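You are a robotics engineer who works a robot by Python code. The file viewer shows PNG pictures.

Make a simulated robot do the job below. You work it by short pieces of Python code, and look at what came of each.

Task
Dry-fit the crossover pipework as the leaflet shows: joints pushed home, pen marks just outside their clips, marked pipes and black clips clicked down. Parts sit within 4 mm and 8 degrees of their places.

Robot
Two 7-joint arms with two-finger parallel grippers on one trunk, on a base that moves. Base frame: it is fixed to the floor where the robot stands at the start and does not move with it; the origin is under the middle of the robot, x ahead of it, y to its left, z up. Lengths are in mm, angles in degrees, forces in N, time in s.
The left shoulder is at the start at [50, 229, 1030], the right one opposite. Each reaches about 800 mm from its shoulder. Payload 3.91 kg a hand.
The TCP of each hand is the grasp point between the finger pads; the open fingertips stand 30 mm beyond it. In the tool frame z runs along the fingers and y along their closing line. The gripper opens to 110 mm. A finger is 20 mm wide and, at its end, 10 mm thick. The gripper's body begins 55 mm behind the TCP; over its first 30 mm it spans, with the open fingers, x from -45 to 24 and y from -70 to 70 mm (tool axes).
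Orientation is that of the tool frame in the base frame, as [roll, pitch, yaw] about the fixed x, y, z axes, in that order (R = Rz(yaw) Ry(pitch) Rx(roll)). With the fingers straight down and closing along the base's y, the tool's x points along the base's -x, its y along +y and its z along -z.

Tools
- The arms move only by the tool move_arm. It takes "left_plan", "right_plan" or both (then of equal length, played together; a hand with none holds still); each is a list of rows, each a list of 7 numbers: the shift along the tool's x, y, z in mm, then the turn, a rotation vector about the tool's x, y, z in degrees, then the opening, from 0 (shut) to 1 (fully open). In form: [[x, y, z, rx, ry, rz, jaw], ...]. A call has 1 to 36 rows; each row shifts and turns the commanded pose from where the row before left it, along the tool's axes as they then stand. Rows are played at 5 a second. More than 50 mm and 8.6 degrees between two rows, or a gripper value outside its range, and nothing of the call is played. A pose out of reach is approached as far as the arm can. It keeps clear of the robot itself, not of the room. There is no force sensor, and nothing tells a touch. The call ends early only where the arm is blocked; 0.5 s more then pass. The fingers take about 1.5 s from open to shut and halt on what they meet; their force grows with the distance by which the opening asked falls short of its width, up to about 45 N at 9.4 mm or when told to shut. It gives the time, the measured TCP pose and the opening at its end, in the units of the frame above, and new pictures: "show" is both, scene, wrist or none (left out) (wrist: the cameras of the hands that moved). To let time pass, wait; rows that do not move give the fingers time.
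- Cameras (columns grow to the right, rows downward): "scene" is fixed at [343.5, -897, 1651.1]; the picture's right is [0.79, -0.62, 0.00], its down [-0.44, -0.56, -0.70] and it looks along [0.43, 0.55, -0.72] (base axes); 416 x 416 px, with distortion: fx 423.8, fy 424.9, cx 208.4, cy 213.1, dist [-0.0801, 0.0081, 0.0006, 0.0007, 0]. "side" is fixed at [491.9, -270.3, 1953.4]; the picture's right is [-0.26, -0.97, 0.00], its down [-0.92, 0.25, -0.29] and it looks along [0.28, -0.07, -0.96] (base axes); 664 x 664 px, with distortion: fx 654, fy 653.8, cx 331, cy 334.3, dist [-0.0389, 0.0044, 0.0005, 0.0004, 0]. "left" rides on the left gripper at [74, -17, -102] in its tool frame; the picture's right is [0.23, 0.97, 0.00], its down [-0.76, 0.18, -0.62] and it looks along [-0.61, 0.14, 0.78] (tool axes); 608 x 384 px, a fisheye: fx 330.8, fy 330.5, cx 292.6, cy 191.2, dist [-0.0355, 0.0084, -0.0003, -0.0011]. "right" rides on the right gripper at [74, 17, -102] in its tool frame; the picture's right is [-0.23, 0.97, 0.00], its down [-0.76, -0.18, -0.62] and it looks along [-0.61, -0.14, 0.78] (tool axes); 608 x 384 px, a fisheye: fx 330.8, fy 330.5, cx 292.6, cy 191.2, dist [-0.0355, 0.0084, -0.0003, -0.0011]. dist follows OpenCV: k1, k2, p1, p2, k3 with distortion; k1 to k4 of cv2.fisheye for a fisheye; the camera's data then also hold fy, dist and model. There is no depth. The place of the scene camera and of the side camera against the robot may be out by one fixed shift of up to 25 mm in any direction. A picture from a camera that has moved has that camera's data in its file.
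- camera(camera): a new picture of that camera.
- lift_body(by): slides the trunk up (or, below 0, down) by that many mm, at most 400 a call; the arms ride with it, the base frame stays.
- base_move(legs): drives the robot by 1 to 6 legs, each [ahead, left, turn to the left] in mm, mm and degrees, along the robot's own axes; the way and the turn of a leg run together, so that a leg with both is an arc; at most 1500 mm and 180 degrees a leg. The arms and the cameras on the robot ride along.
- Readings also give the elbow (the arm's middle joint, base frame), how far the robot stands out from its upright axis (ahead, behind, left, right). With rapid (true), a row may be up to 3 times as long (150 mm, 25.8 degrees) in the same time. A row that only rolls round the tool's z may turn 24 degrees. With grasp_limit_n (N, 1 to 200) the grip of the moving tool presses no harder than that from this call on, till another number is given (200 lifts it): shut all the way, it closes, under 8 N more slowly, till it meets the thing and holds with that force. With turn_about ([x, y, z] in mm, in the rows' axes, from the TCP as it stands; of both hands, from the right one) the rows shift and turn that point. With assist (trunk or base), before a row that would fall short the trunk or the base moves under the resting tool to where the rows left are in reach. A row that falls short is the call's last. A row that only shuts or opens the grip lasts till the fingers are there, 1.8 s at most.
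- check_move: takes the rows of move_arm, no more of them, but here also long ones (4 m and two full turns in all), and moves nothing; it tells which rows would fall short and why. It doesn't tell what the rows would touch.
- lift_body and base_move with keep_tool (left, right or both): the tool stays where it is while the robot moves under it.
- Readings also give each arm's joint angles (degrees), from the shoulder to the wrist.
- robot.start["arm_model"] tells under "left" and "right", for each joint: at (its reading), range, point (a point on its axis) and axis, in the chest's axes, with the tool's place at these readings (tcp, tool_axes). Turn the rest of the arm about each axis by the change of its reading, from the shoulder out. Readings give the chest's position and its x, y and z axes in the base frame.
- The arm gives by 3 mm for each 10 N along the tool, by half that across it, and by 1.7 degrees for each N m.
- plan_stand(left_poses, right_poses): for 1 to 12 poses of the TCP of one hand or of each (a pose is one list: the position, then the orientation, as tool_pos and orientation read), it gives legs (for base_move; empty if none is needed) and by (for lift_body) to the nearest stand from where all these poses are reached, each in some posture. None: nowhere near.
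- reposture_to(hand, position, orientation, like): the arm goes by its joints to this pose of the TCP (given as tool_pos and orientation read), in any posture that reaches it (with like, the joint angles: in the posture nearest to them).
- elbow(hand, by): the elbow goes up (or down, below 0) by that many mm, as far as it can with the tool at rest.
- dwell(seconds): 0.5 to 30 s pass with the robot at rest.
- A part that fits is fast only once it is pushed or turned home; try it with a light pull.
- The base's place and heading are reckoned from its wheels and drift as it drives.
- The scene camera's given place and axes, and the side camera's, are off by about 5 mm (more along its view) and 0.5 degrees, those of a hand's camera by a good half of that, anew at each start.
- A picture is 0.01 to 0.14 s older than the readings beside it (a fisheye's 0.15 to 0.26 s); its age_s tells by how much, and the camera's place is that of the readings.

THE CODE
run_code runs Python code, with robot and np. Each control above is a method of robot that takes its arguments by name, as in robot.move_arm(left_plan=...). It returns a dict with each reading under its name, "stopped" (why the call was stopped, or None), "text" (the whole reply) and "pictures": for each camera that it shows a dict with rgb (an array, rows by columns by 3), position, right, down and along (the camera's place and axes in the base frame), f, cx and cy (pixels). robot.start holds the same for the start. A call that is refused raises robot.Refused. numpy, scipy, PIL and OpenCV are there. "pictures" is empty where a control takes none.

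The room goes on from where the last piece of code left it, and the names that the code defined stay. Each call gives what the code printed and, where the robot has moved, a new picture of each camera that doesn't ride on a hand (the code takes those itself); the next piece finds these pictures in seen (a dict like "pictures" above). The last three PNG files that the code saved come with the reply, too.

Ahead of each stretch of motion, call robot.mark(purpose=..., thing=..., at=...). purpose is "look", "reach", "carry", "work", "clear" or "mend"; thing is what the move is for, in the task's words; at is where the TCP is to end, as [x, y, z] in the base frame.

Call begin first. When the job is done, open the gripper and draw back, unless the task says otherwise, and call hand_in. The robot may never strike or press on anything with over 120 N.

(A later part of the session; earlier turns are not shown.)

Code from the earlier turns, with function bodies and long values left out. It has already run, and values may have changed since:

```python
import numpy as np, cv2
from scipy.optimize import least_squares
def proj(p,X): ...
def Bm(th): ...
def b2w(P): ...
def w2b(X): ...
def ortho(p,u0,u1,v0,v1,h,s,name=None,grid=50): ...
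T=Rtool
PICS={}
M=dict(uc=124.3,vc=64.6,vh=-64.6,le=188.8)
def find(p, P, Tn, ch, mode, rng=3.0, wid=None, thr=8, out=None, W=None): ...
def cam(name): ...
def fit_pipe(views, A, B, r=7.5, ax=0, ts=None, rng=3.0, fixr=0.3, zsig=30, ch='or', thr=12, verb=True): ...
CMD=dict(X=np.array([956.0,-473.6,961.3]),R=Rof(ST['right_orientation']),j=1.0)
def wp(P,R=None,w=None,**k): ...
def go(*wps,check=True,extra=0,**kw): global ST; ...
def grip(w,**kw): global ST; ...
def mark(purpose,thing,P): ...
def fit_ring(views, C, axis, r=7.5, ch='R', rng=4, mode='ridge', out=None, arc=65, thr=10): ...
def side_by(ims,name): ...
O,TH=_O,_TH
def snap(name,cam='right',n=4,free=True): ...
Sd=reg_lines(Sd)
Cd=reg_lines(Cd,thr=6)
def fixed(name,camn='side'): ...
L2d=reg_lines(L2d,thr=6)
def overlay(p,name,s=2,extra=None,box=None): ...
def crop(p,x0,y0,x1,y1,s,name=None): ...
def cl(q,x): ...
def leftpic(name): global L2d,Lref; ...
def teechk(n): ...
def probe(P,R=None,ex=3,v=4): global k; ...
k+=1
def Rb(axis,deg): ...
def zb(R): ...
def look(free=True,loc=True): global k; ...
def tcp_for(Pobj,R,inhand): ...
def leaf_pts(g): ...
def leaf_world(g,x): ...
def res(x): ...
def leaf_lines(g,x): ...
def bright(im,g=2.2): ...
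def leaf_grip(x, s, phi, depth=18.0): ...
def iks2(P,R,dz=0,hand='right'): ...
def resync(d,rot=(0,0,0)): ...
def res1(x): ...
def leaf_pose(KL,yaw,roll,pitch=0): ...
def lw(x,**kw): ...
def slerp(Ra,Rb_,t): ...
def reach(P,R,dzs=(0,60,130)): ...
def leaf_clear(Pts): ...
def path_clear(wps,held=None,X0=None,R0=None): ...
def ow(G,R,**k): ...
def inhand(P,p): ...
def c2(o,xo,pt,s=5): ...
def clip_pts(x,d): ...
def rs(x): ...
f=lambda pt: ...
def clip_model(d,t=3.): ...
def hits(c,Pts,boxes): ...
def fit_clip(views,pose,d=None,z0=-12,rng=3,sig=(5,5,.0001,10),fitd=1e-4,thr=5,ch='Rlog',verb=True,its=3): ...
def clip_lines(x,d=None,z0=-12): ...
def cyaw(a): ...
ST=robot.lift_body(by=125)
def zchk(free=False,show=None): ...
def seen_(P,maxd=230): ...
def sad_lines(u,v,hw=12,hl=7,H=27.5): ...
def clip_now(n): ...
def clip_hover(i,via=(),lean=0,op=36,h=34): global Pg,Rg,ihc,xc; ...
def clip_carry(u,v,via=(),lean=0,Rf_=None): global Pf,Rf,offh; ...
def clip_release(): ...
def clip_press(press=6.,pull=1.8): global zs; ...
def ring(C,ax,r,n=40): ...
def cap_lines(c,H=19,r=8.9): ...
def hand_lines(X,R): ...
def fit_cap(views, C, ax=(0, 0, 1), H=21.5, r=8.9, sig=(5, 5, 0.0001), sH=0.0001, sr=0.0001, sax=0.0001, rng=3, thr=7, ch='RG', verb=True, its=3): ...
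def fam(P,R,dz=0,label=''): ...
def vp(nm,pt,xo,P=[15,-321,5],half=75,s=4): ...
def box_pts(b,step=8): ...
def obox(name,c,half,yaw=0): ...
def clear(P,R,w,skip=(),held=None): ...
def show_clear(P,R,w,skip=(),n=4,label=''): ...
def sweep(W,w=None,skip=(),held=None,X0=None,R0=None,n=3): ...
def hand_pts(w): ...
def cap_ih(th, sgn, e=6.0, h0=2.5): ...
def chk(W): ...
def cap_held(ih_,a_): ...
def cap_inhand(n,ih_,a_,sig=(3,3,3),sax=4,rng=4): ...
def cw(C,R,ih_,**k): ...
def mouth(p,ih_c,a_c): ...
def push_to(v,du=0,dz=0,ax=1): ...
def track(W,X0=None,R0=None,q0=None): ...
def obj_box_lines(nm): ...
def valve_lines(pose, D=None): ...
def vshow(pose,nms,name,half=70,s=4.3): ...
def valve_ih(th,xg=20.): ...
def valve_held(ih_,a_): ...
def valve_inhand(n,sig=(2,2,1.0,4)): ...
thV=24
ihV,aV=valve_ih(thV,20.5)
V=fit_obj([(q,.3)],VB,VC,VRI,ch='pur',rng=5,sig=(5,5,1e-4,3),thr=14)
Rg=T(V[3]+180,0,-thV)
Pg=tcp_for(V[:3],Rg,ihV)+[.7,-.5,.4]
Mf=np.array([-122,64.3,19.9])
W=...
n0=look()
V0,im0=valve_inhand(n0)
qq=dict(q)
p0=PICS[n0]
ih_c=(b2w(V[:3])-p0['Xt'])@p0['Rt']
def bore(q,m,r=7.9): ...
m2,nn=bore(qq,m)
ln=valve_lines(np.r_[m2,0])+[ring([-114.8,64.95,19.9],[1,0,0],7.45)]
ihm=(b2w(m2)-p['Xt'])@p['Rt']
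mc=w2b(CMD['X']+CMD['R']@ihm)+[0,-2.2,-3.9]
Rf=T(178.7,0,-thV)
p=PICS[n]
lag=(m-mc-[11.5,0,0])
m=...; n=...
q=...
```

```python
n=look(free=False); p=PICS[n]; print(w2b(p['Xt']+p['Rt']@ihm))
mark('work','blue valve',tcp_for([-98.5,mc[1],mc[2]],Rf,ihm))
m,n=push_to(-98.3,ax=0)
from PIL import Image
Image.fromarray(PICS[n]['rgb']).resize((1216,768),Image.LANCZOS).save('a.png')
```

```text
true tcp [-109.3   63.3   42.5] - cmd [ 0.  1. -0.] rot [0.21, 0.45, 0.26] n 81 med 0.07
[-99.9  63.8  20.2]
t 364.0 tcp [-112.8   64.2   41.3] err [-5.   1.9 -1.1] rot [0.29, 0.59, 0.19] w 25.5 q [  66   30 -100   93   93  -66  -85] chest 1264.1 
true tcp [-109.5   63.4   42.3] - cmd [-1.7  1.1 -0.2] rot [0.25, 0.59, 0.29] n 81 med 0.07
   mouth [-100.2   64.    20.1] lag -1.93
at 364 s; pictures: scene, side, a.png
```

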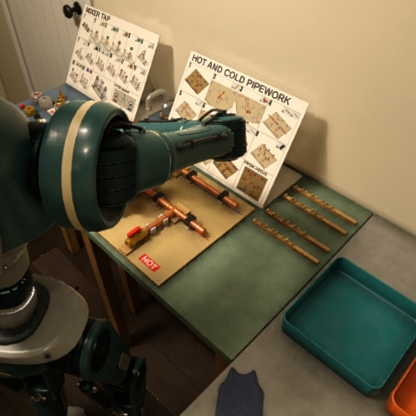

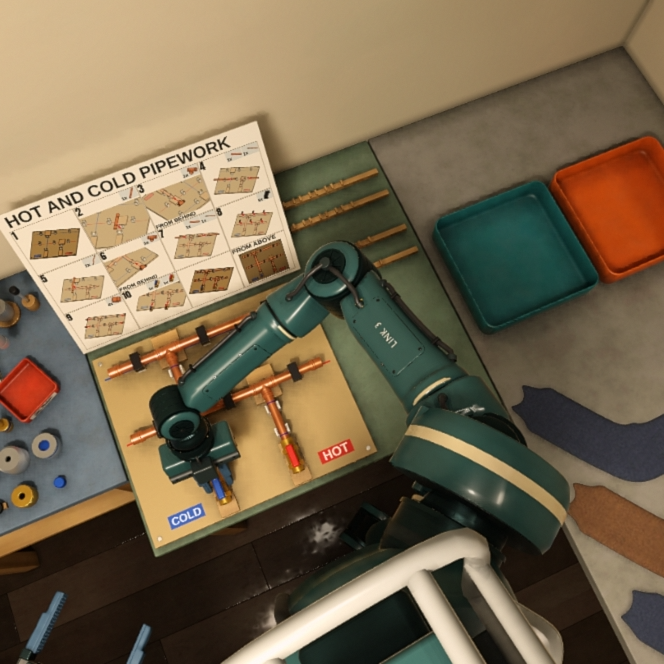

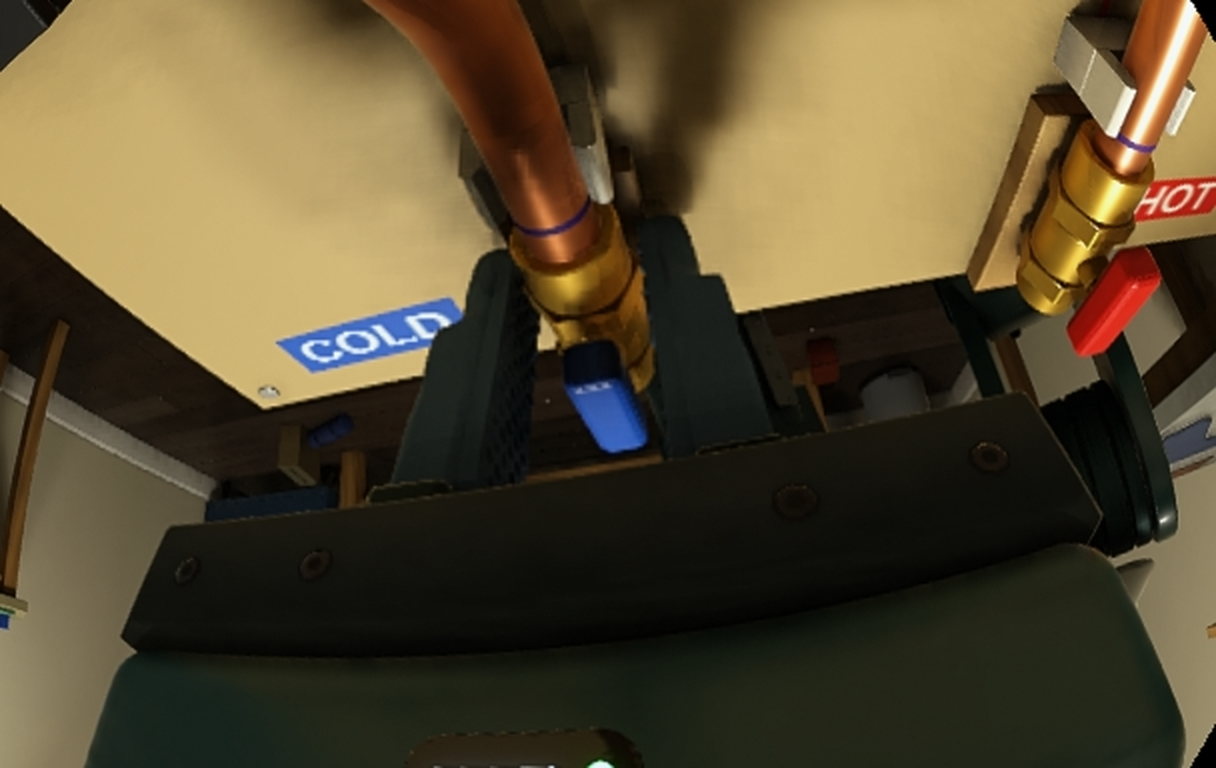

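```python
M_=mc.copy(); M_[0]=-100.6
P0=np.array(tcp_for(M_,Rf,ihm)); print(P0)
mark('clear','blue valve',P0+[0,0,110])
go(cw(M_,Rf,ihm,v=4))
grip(37)
go(wp(P0+[0,0,20],Rf,v=12),wp(P0+[0,0,110],Rf,v=35),extra=2)
n=look()
Image.fromarray(PICS[n]['rgb']).resize((1216,768),Image.LANCZOS).save('a.png')
```

```text
[-110.1   62.3   42.5]
t 364.4 tcp [-112.8   64.2   41.3] err [-2.7  1.9 -1.1] rot [0.1, 0.4, 0.27] w 25.5 q [  66   30 -100   93   93  -66  -85] chest 1264.1 
t 365.1 tcp [-109.1   63.4   42.1] err [ 1.   1.1 -0.3] rot [0.18, -0.2, 0.13] w 37.5 q [  67   30 -100   94   93  -66  -84] chest 1264.1 
t 366.7 tcp [-109.7   64.8  150.7] err [ 0.4  2.4 -1.7] rot [0.09, -0.1, 0.07] w 37.5 q [ 77  34 -95 104 100 -75 -77] chest 1264.7 
true tcp [-110.    64.4  151.2] - cmd [ 0.1  2.1 -1.3] rot [-0.01, -0.46, 0.16] n 112 med 0.23
at 367 s; pictures: scene, side, a.png
```

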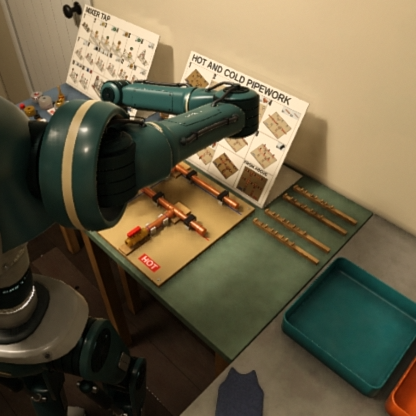

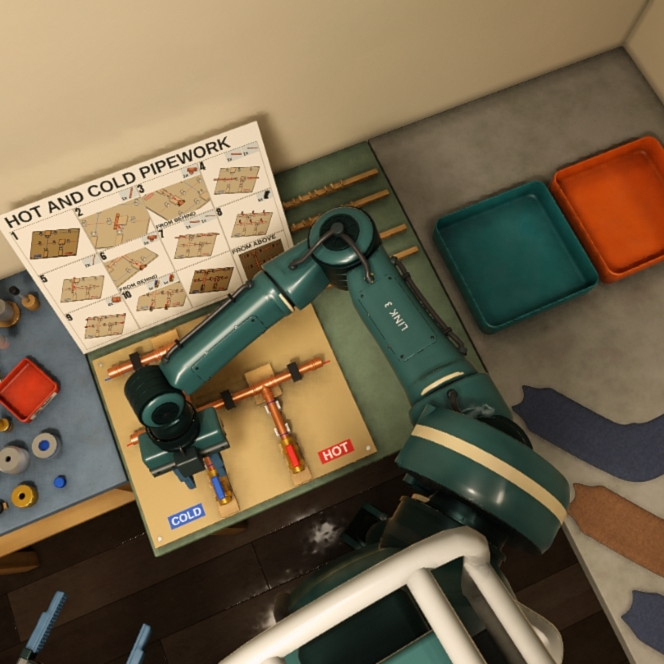

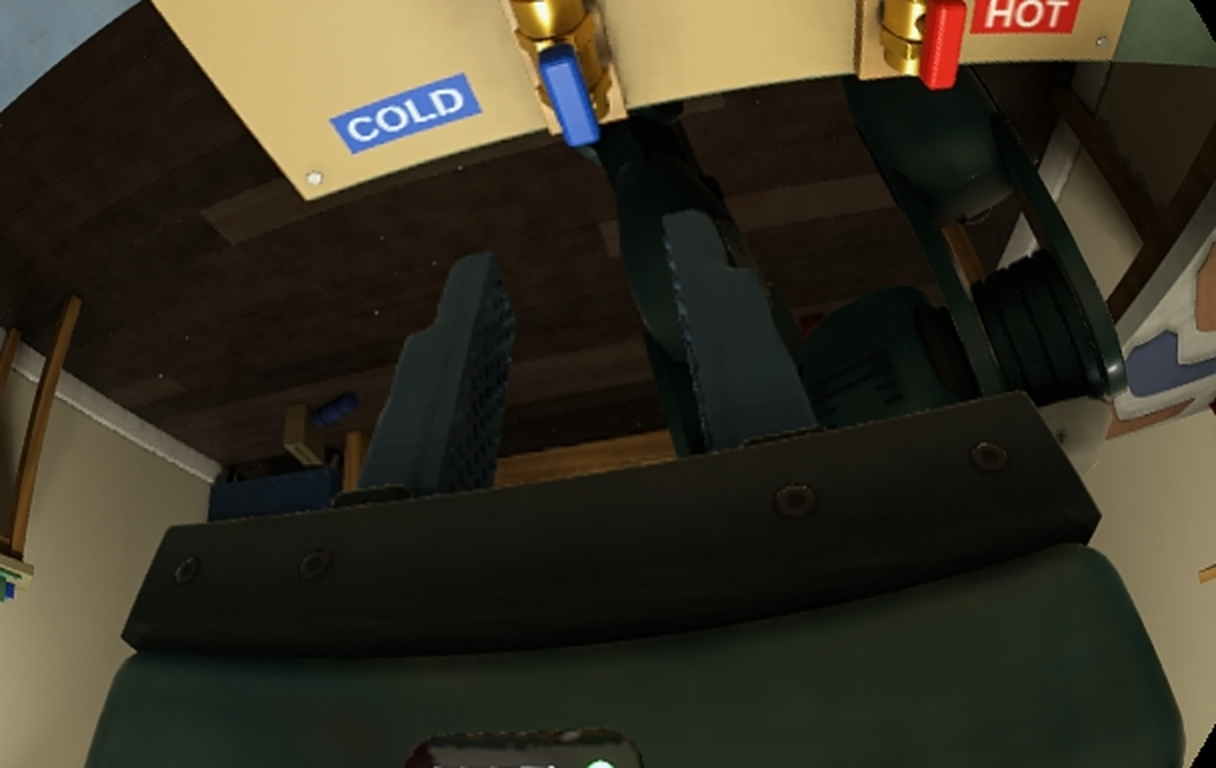

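```python
S=fixed('Sx1','side')
a=np.array(Image.fromarray(Sd['rgb'][260:540,0:160]).resize((640,1120),Image.LANCZOS)); b=np.array(Image.fromarray(S['rgb'][260:540,0:160]).resize((640,1120),Image.LANCZOS))
Image.fromarray(np.hstack([a,b])).save('a.png')
print({k_:v_ for k_,v_ in ST.items() if k_ not in('text','pictures')})
```

```text
{'stopped': None, 't': 366.7, 'left_tool_pos': [463.8, 46.5, 1056.0], 'left_orientation': [-179.8, -78.1, -33.6], 'left_grip_width': 110.0, 'left_joint angles': [57.2, 81.8, -91.2, 122.1, -5.3, 32.8, -118.6], 'left_elbow': [41.2, 137.6, 1232.7], 'right_tool_pos': [642.6, -112.7, 980.7], 'right_orientation': [-179.9, 23.9, 7.5], 'right_grip_width': 37.5, 'right_joint angles': [77.3, 34.4, -94.6, 104.5, 100.3, -74.8, -76.9], 'right_elbow': [828.9, -379.1, 1205.7], "right joints allow a turn about the tool's z of": [280.0, -90.0], 'trunk travel left (down, up)': [-484.0, 19.0], 'robot x, y, heading': [337.5, -317.0, 44.1], 'stands out': [477.0, 295.0, 595.0, 447.0], 'chest position': [337.8, -316.0, 1264.7], 'chest axes': [[0.7186, 0.6954, -0.0001], [-0.6954, 0.7186, 0.0], [0.0, 0.0001, 1.0]]}
at 367 s; pictures: a.png
```

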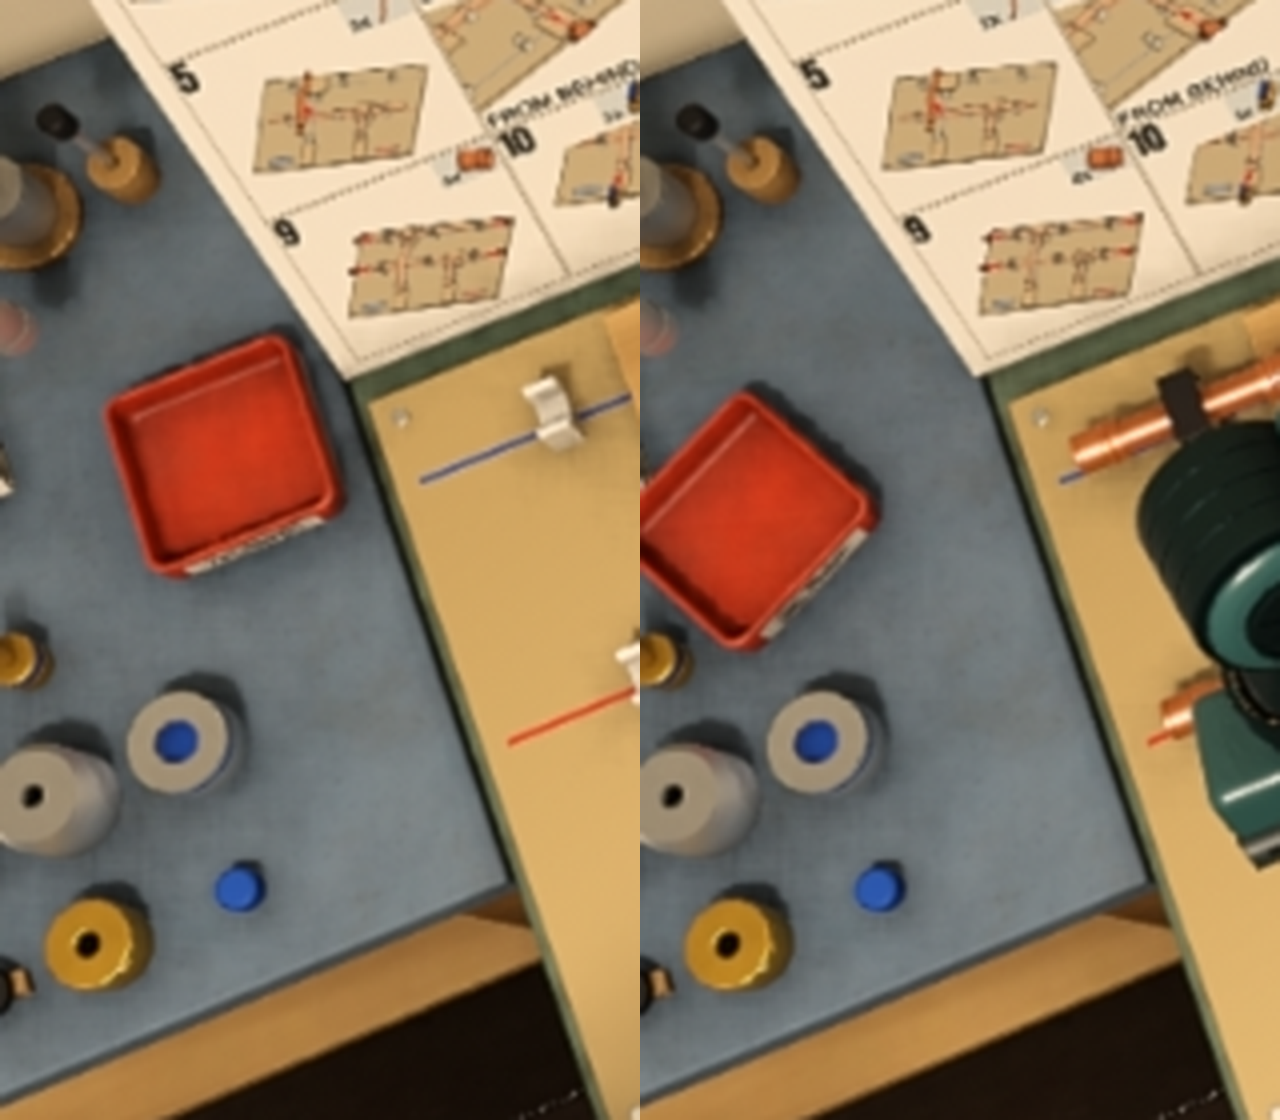

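```python
C=fixed('Cx1','scene')
def gam(a,g=0.5): return (255*(a/255.)**g).astype(np.uint8)
im1=Image.fromarray(gam(C['rgb'])).resize((1000,1000),Image.BICUBIC); im2=Image.fromarray(gam(Cd['rgb'])).resize((1000,1000),Image.BICUBIC)
side_by([im2,im1],'a.png')
im1=Image.fromarray(gam(S['rgb'])).resize((1000,1000),Image.BICUBIC); im2=Image.fromarray(gam(Sd['rgb'])).resize((1000,1000),Image.BICUBIC)
side_by([im2,im1],'b.png')
pl=snap('Lx1','left',6); pr=snap('Rx1','right',6)
a=np.vstack([np.array(Image.fromarray(gam(x['rgb'])).resize((1216,768),Image.BICUBIC)) for x in (pl,pr)]); Image.fromarray(a).save('c.png')
print({k_:v_ for k_,v_ in robot.start.items() if k_ not in('text','pictures','arm_model')})
```

```text
{'stopped': None, 't': 0.0, 'left_tool_pos': [408.6, -82.1, 1096.3], 'left_orientation': [180.0, 0.1, 180.0], 'left_grip_width': 110.0, 'left_joint angles': [117.7, -4.7, -77.7, 63.7, -68.2, 109.9, -104.6], 'left_elbow': [321.5, 184.3, 1181.5], 'right_tool_pos': [305.1, -364.7, 1179.6], 'right_orientation': [180.0, -0.1, 179.9], 'right_grip_width': 110.0, 'right_joint angles': [2.1, 127.9, 33.5, 93.7, -44.8, 115.2, -154.5], 'right_elbow': [59.1, -464.8, 1228.1], 'trunk travel left (down, up)': [-250.0, 253.0], 'robot x, y, heading': [-2.1, 2.7, -0.1], 'stands out': [454.0, 295.0, 295.0, 539.0], 'chest position': [-1.2, -0.9, 1030.1], 'chest axes': [[1.0, 0.0, 0.0], [0.0, 1.0, 0.0], [0.0, 0.0, 1.0]]}
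at 367 s; pictures: a.png, b.png, c.png
```

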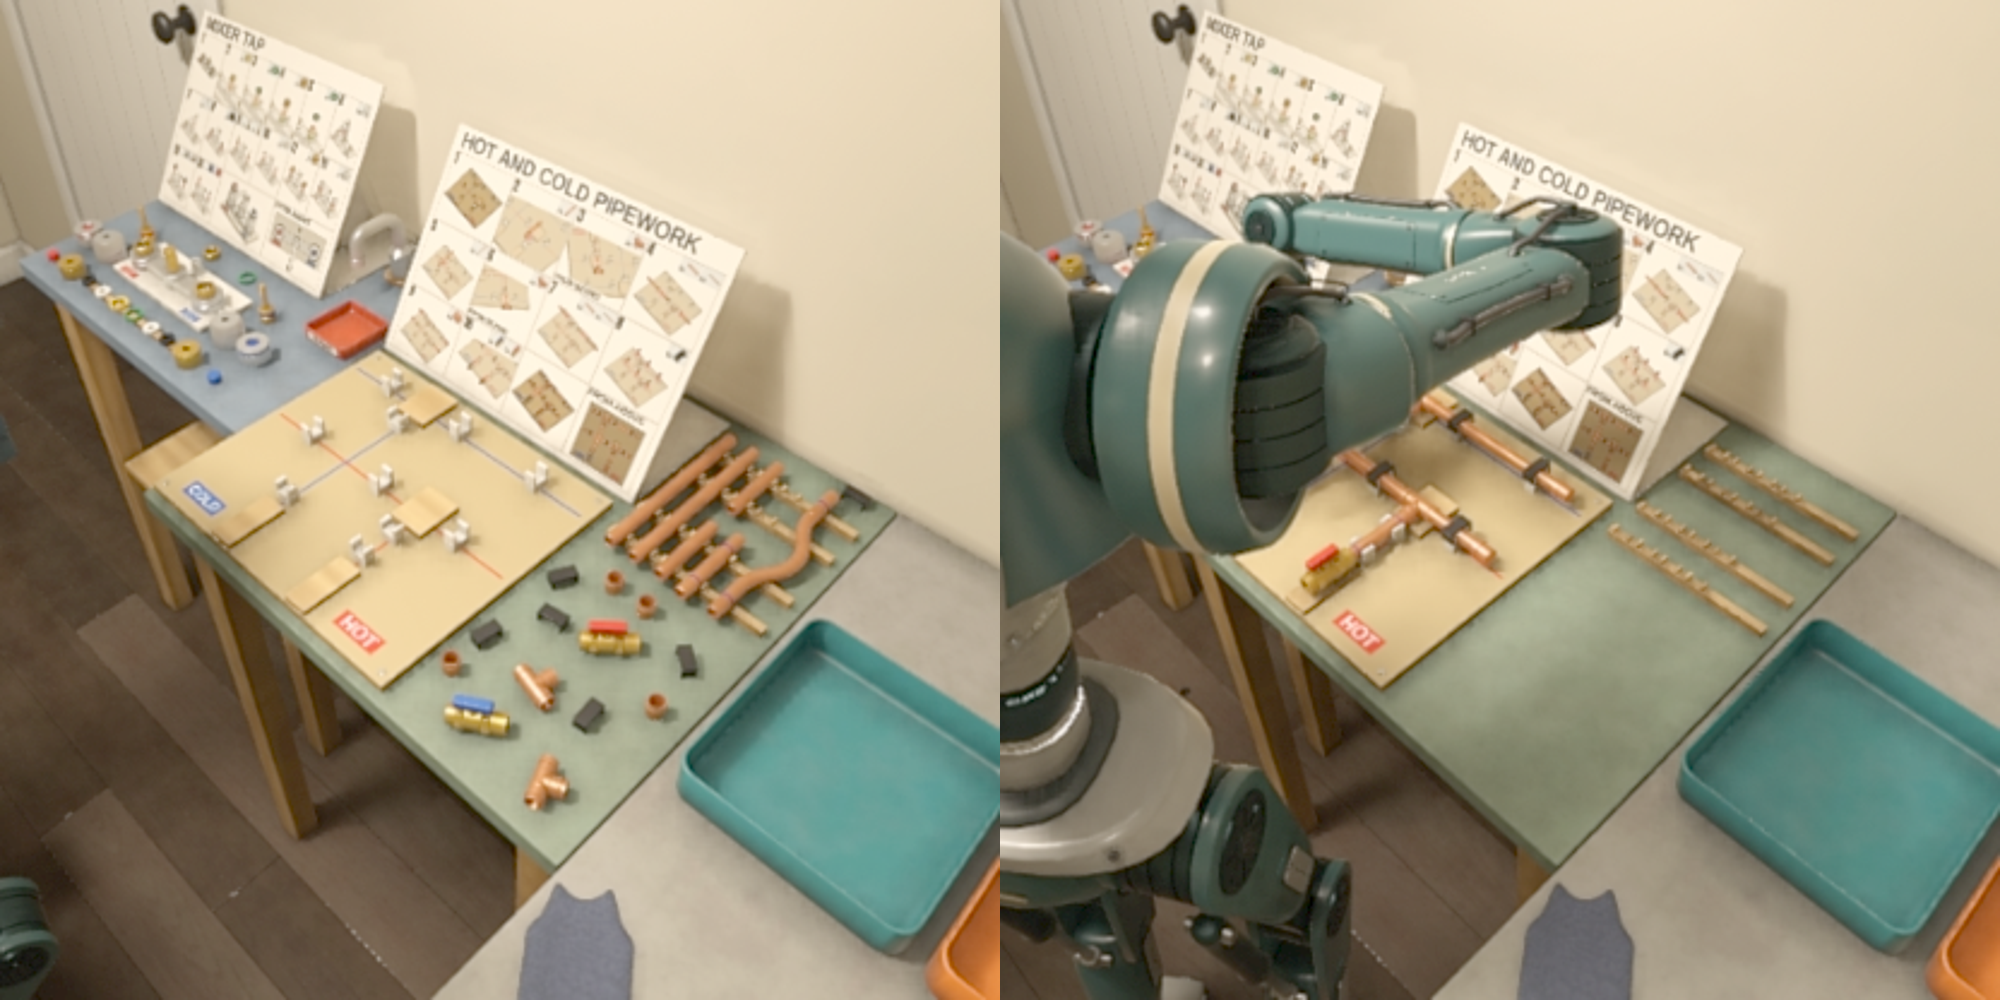

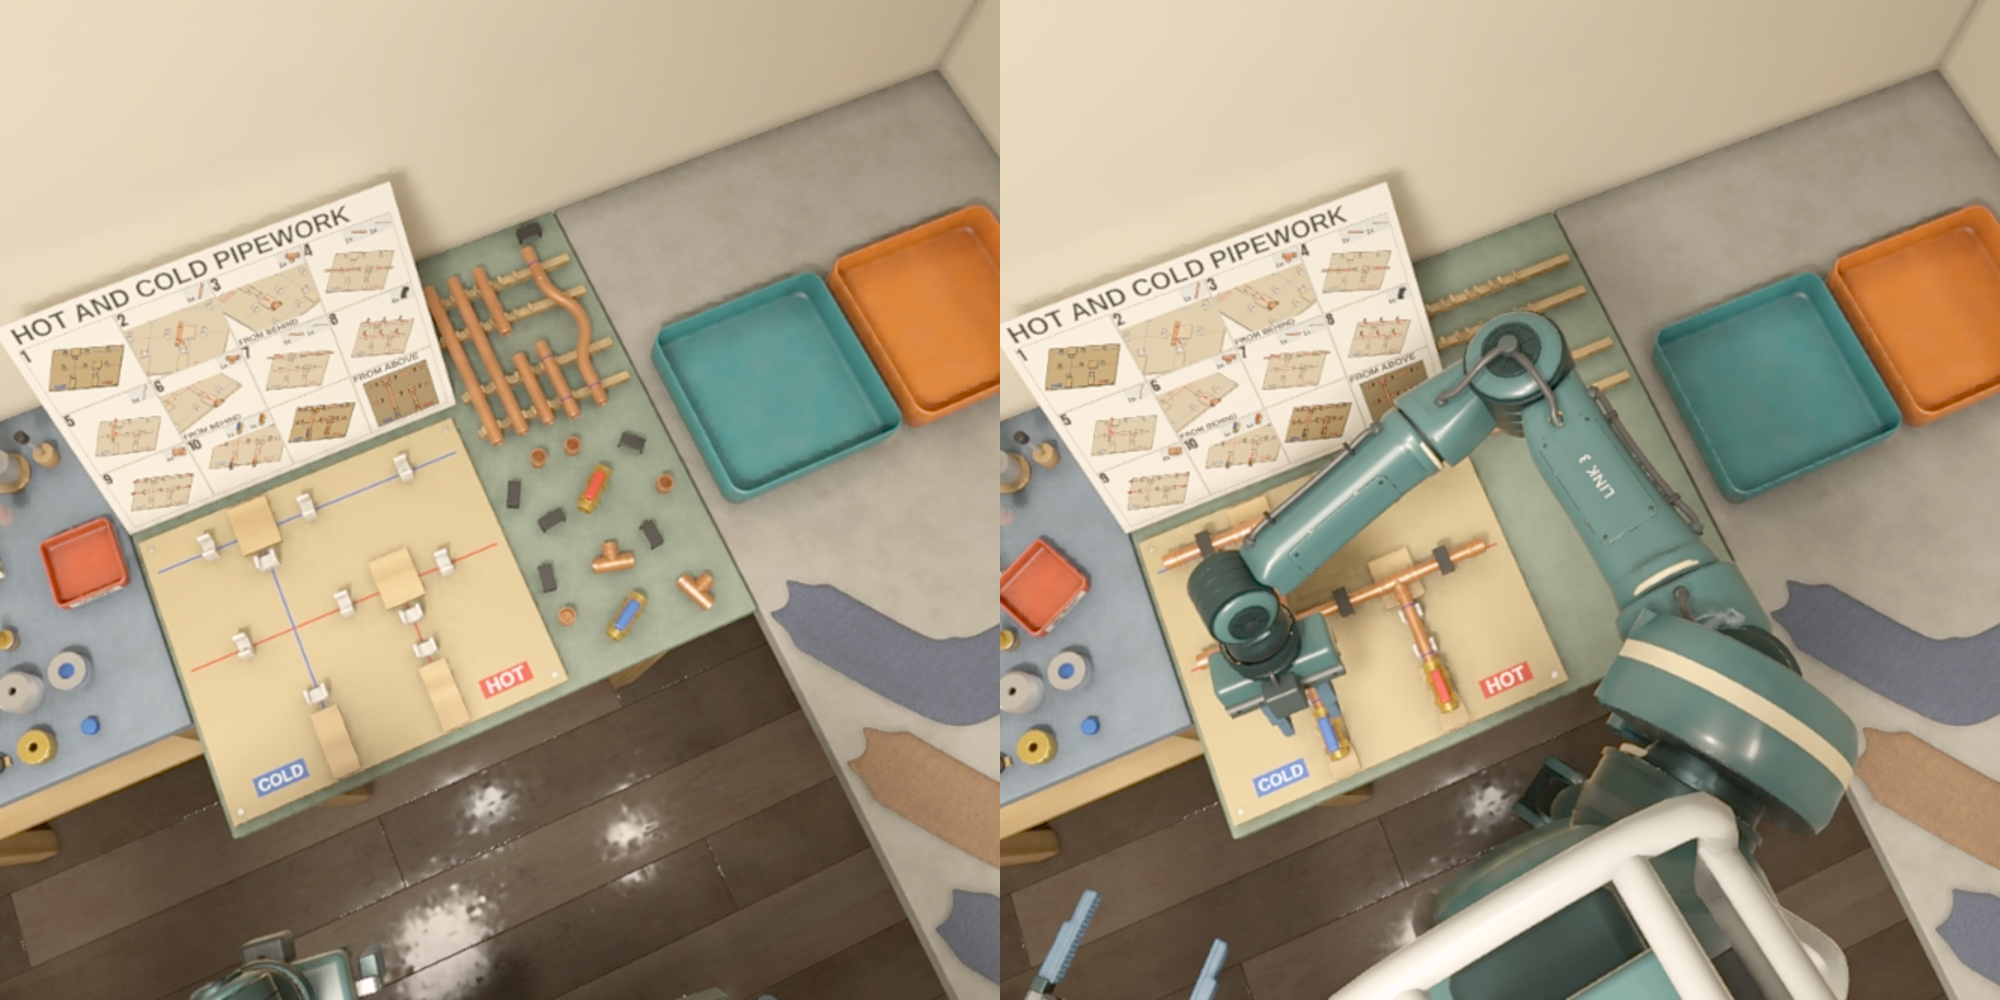

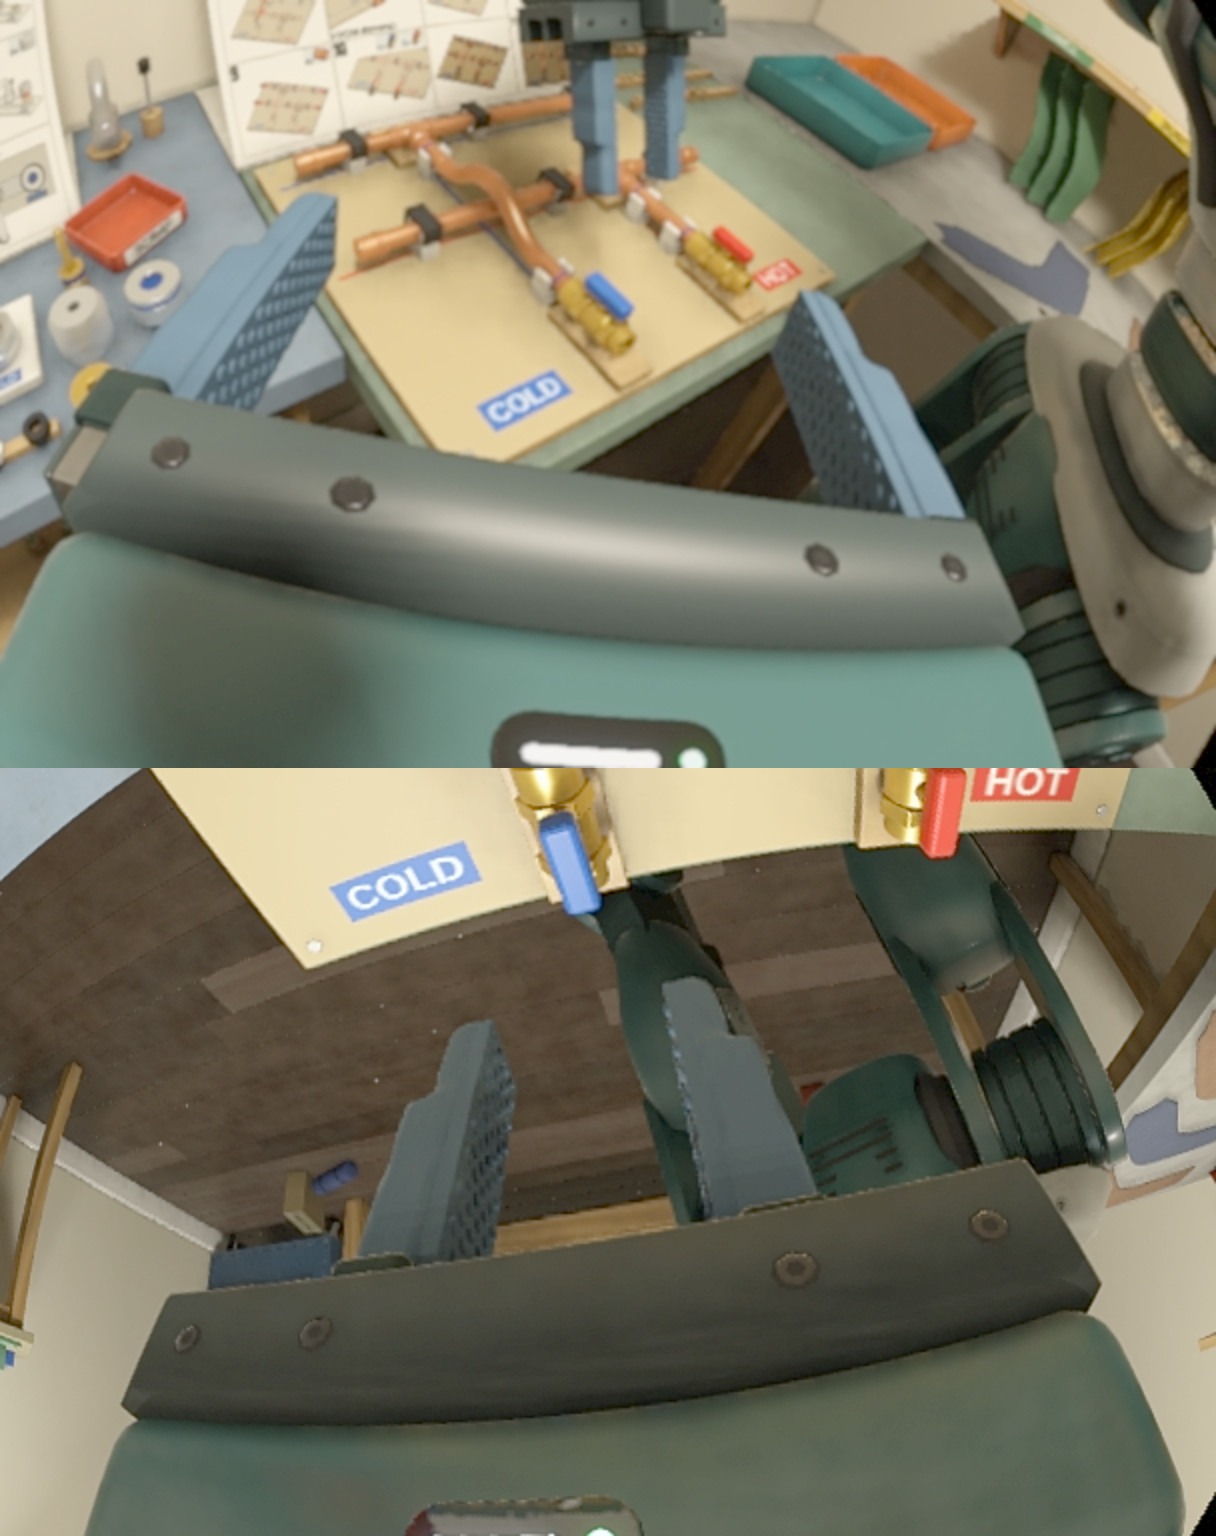

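```python
Lq=leftpic('Lx2')
ortho(Lq,-190,190,-210,210,21,3,'a.png')
ortho(S,-190,190,-210,210,21,3,'b.png')
crop(Lq,110,30,430,210,5,'c.png')
print(M)
```

```text
reg [-0.15, -0.0, 0.3, 0.01, 0.01, -0.0] 130 0.168
{'uc': 124.29749945150999, 'vc': 64.71095611812707, 'vh': -64.71090743012023, 'le': 188.8, 'eR': -200.1453973747741, 'eL': 199.7645944876144, 'eN': -177.602806050035, 'eF': 167.86823639878793, 'lu0': -161.4113519551667, 'lu1': -139.4341100053703, 'hv0': -165.45196527074742, 'hv1': -105.11463955477136, 'cv0': 105.43373856651483, 'cv1': 165.3606078480372}
at 367 s; pictures: a.png, b.png, c.png
```

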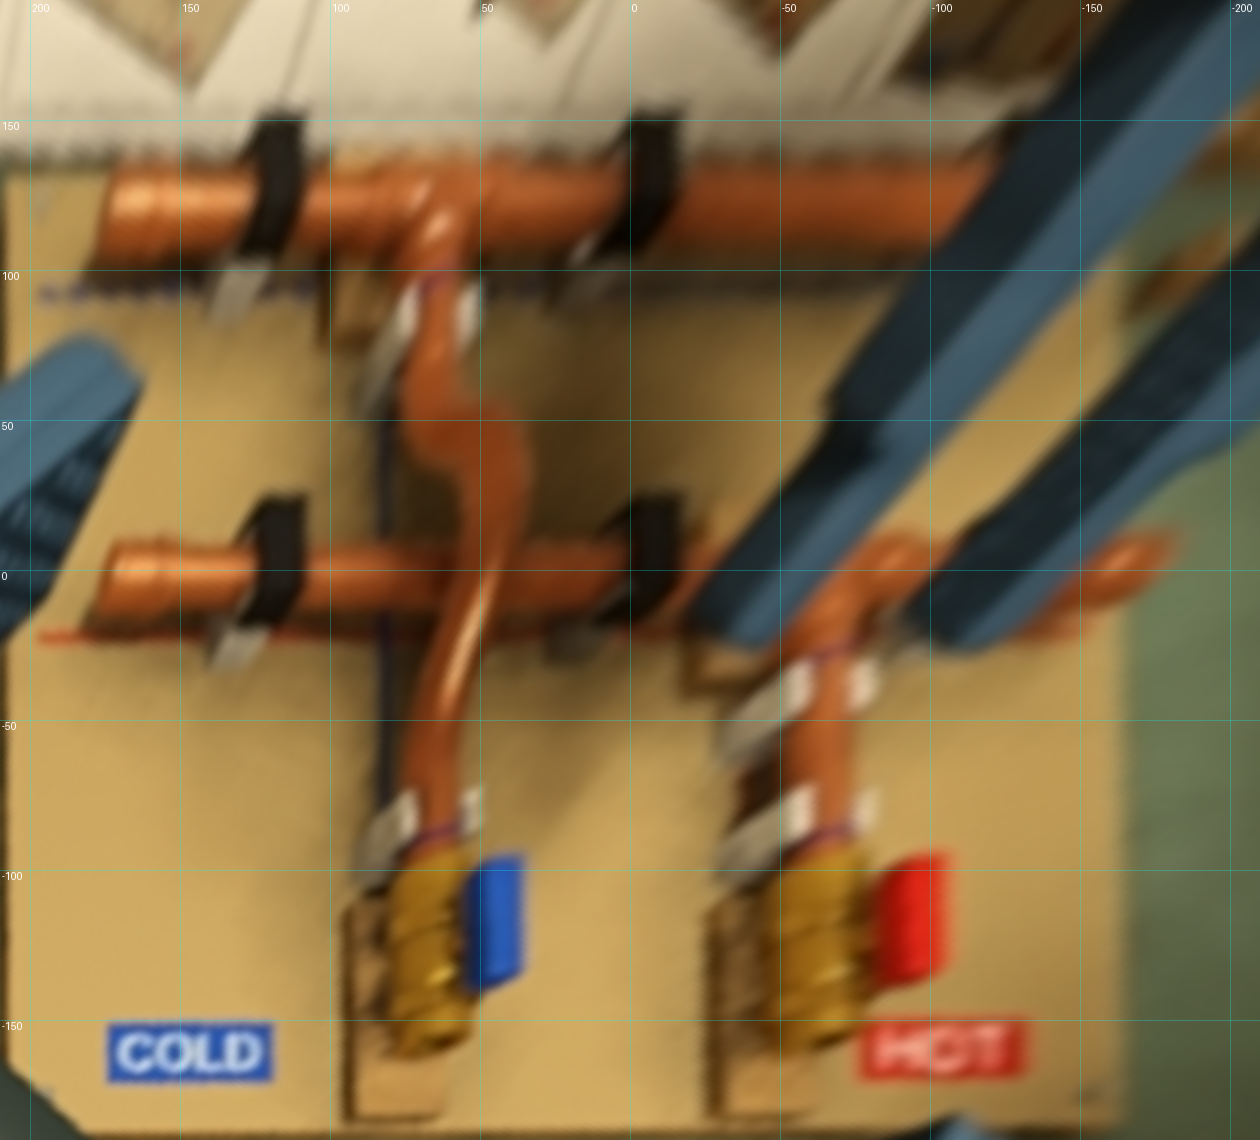

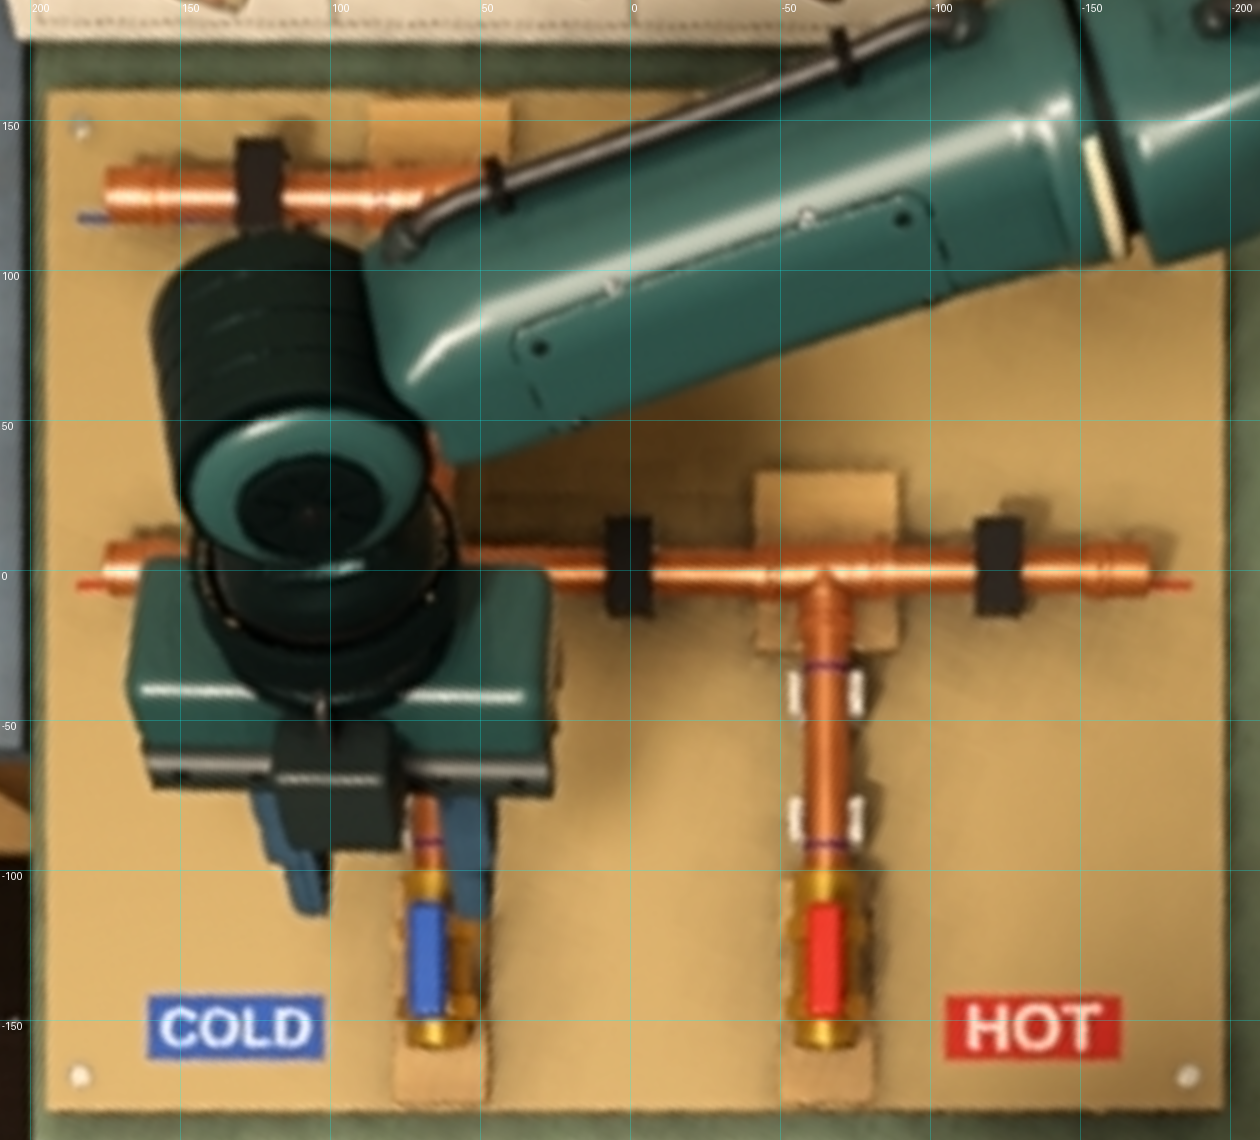

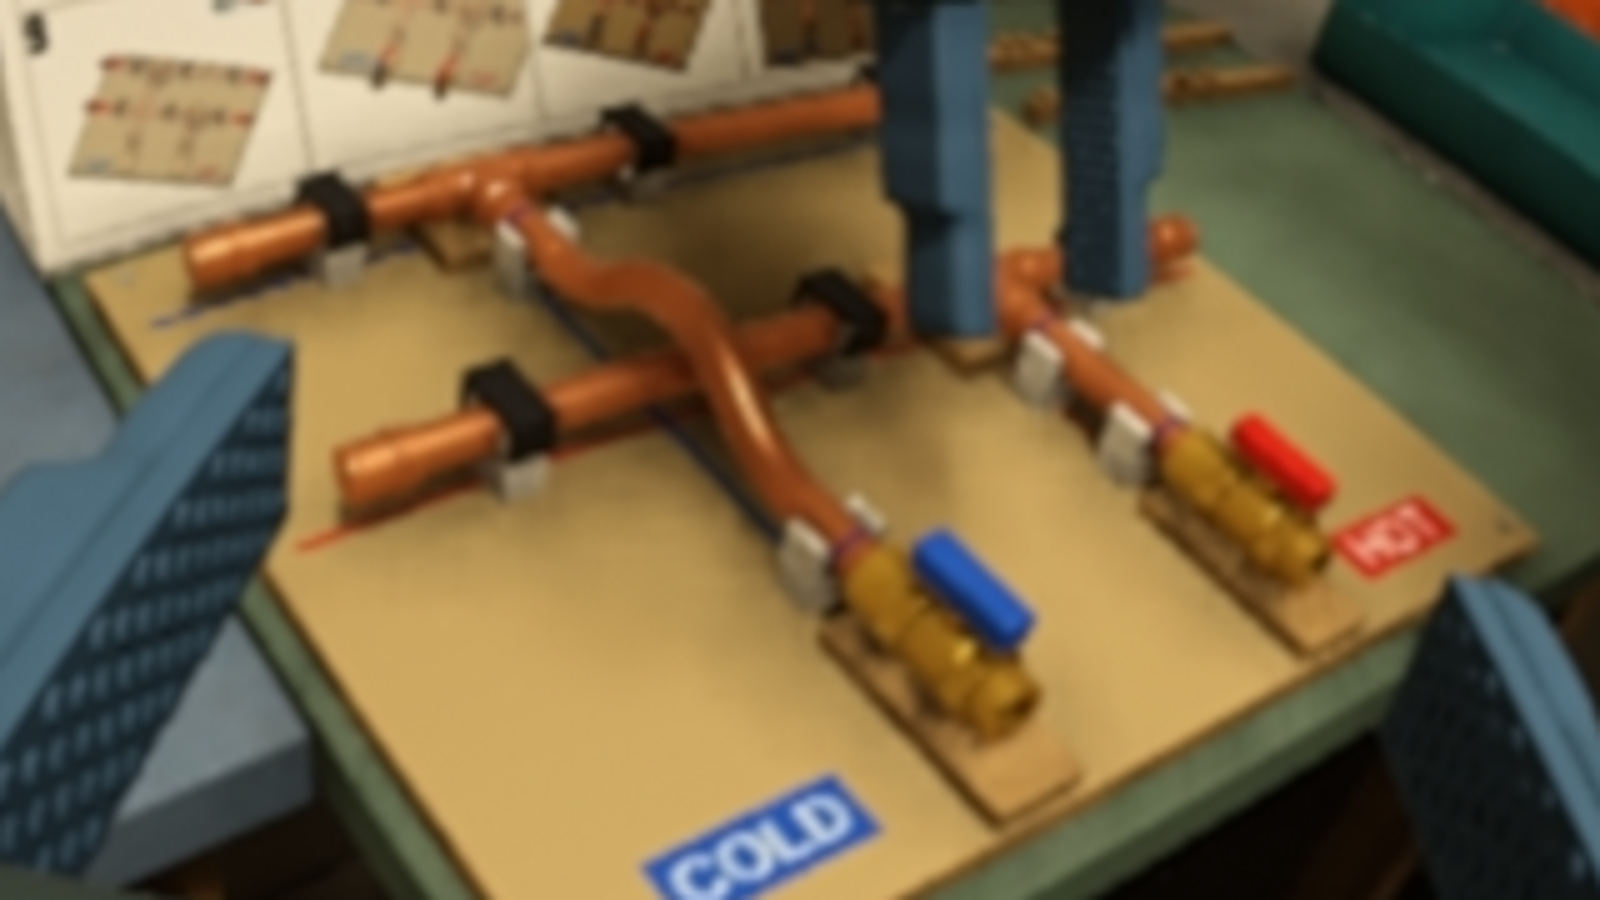

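```python
side_by([ortho(S,-180,-70,-100,100,48.5,4.5,grid=10),ortho(Lq,-180,-70,-100,100,48.5,4.5,grid=10)],'a.png')
ims=[]
for q in (Sd,S,Lq): ims.append(ortho(q,80,260,200,400,8,3.3,grid=20))
side_by(ims,'b.png')
side_by([ortho(q,80,260,200,400,8,3.3,grid=20) for q in (Cd,L2d)],'c.png')
```

```text
at 367 s; pictures: a.png, b.png, c.png
```

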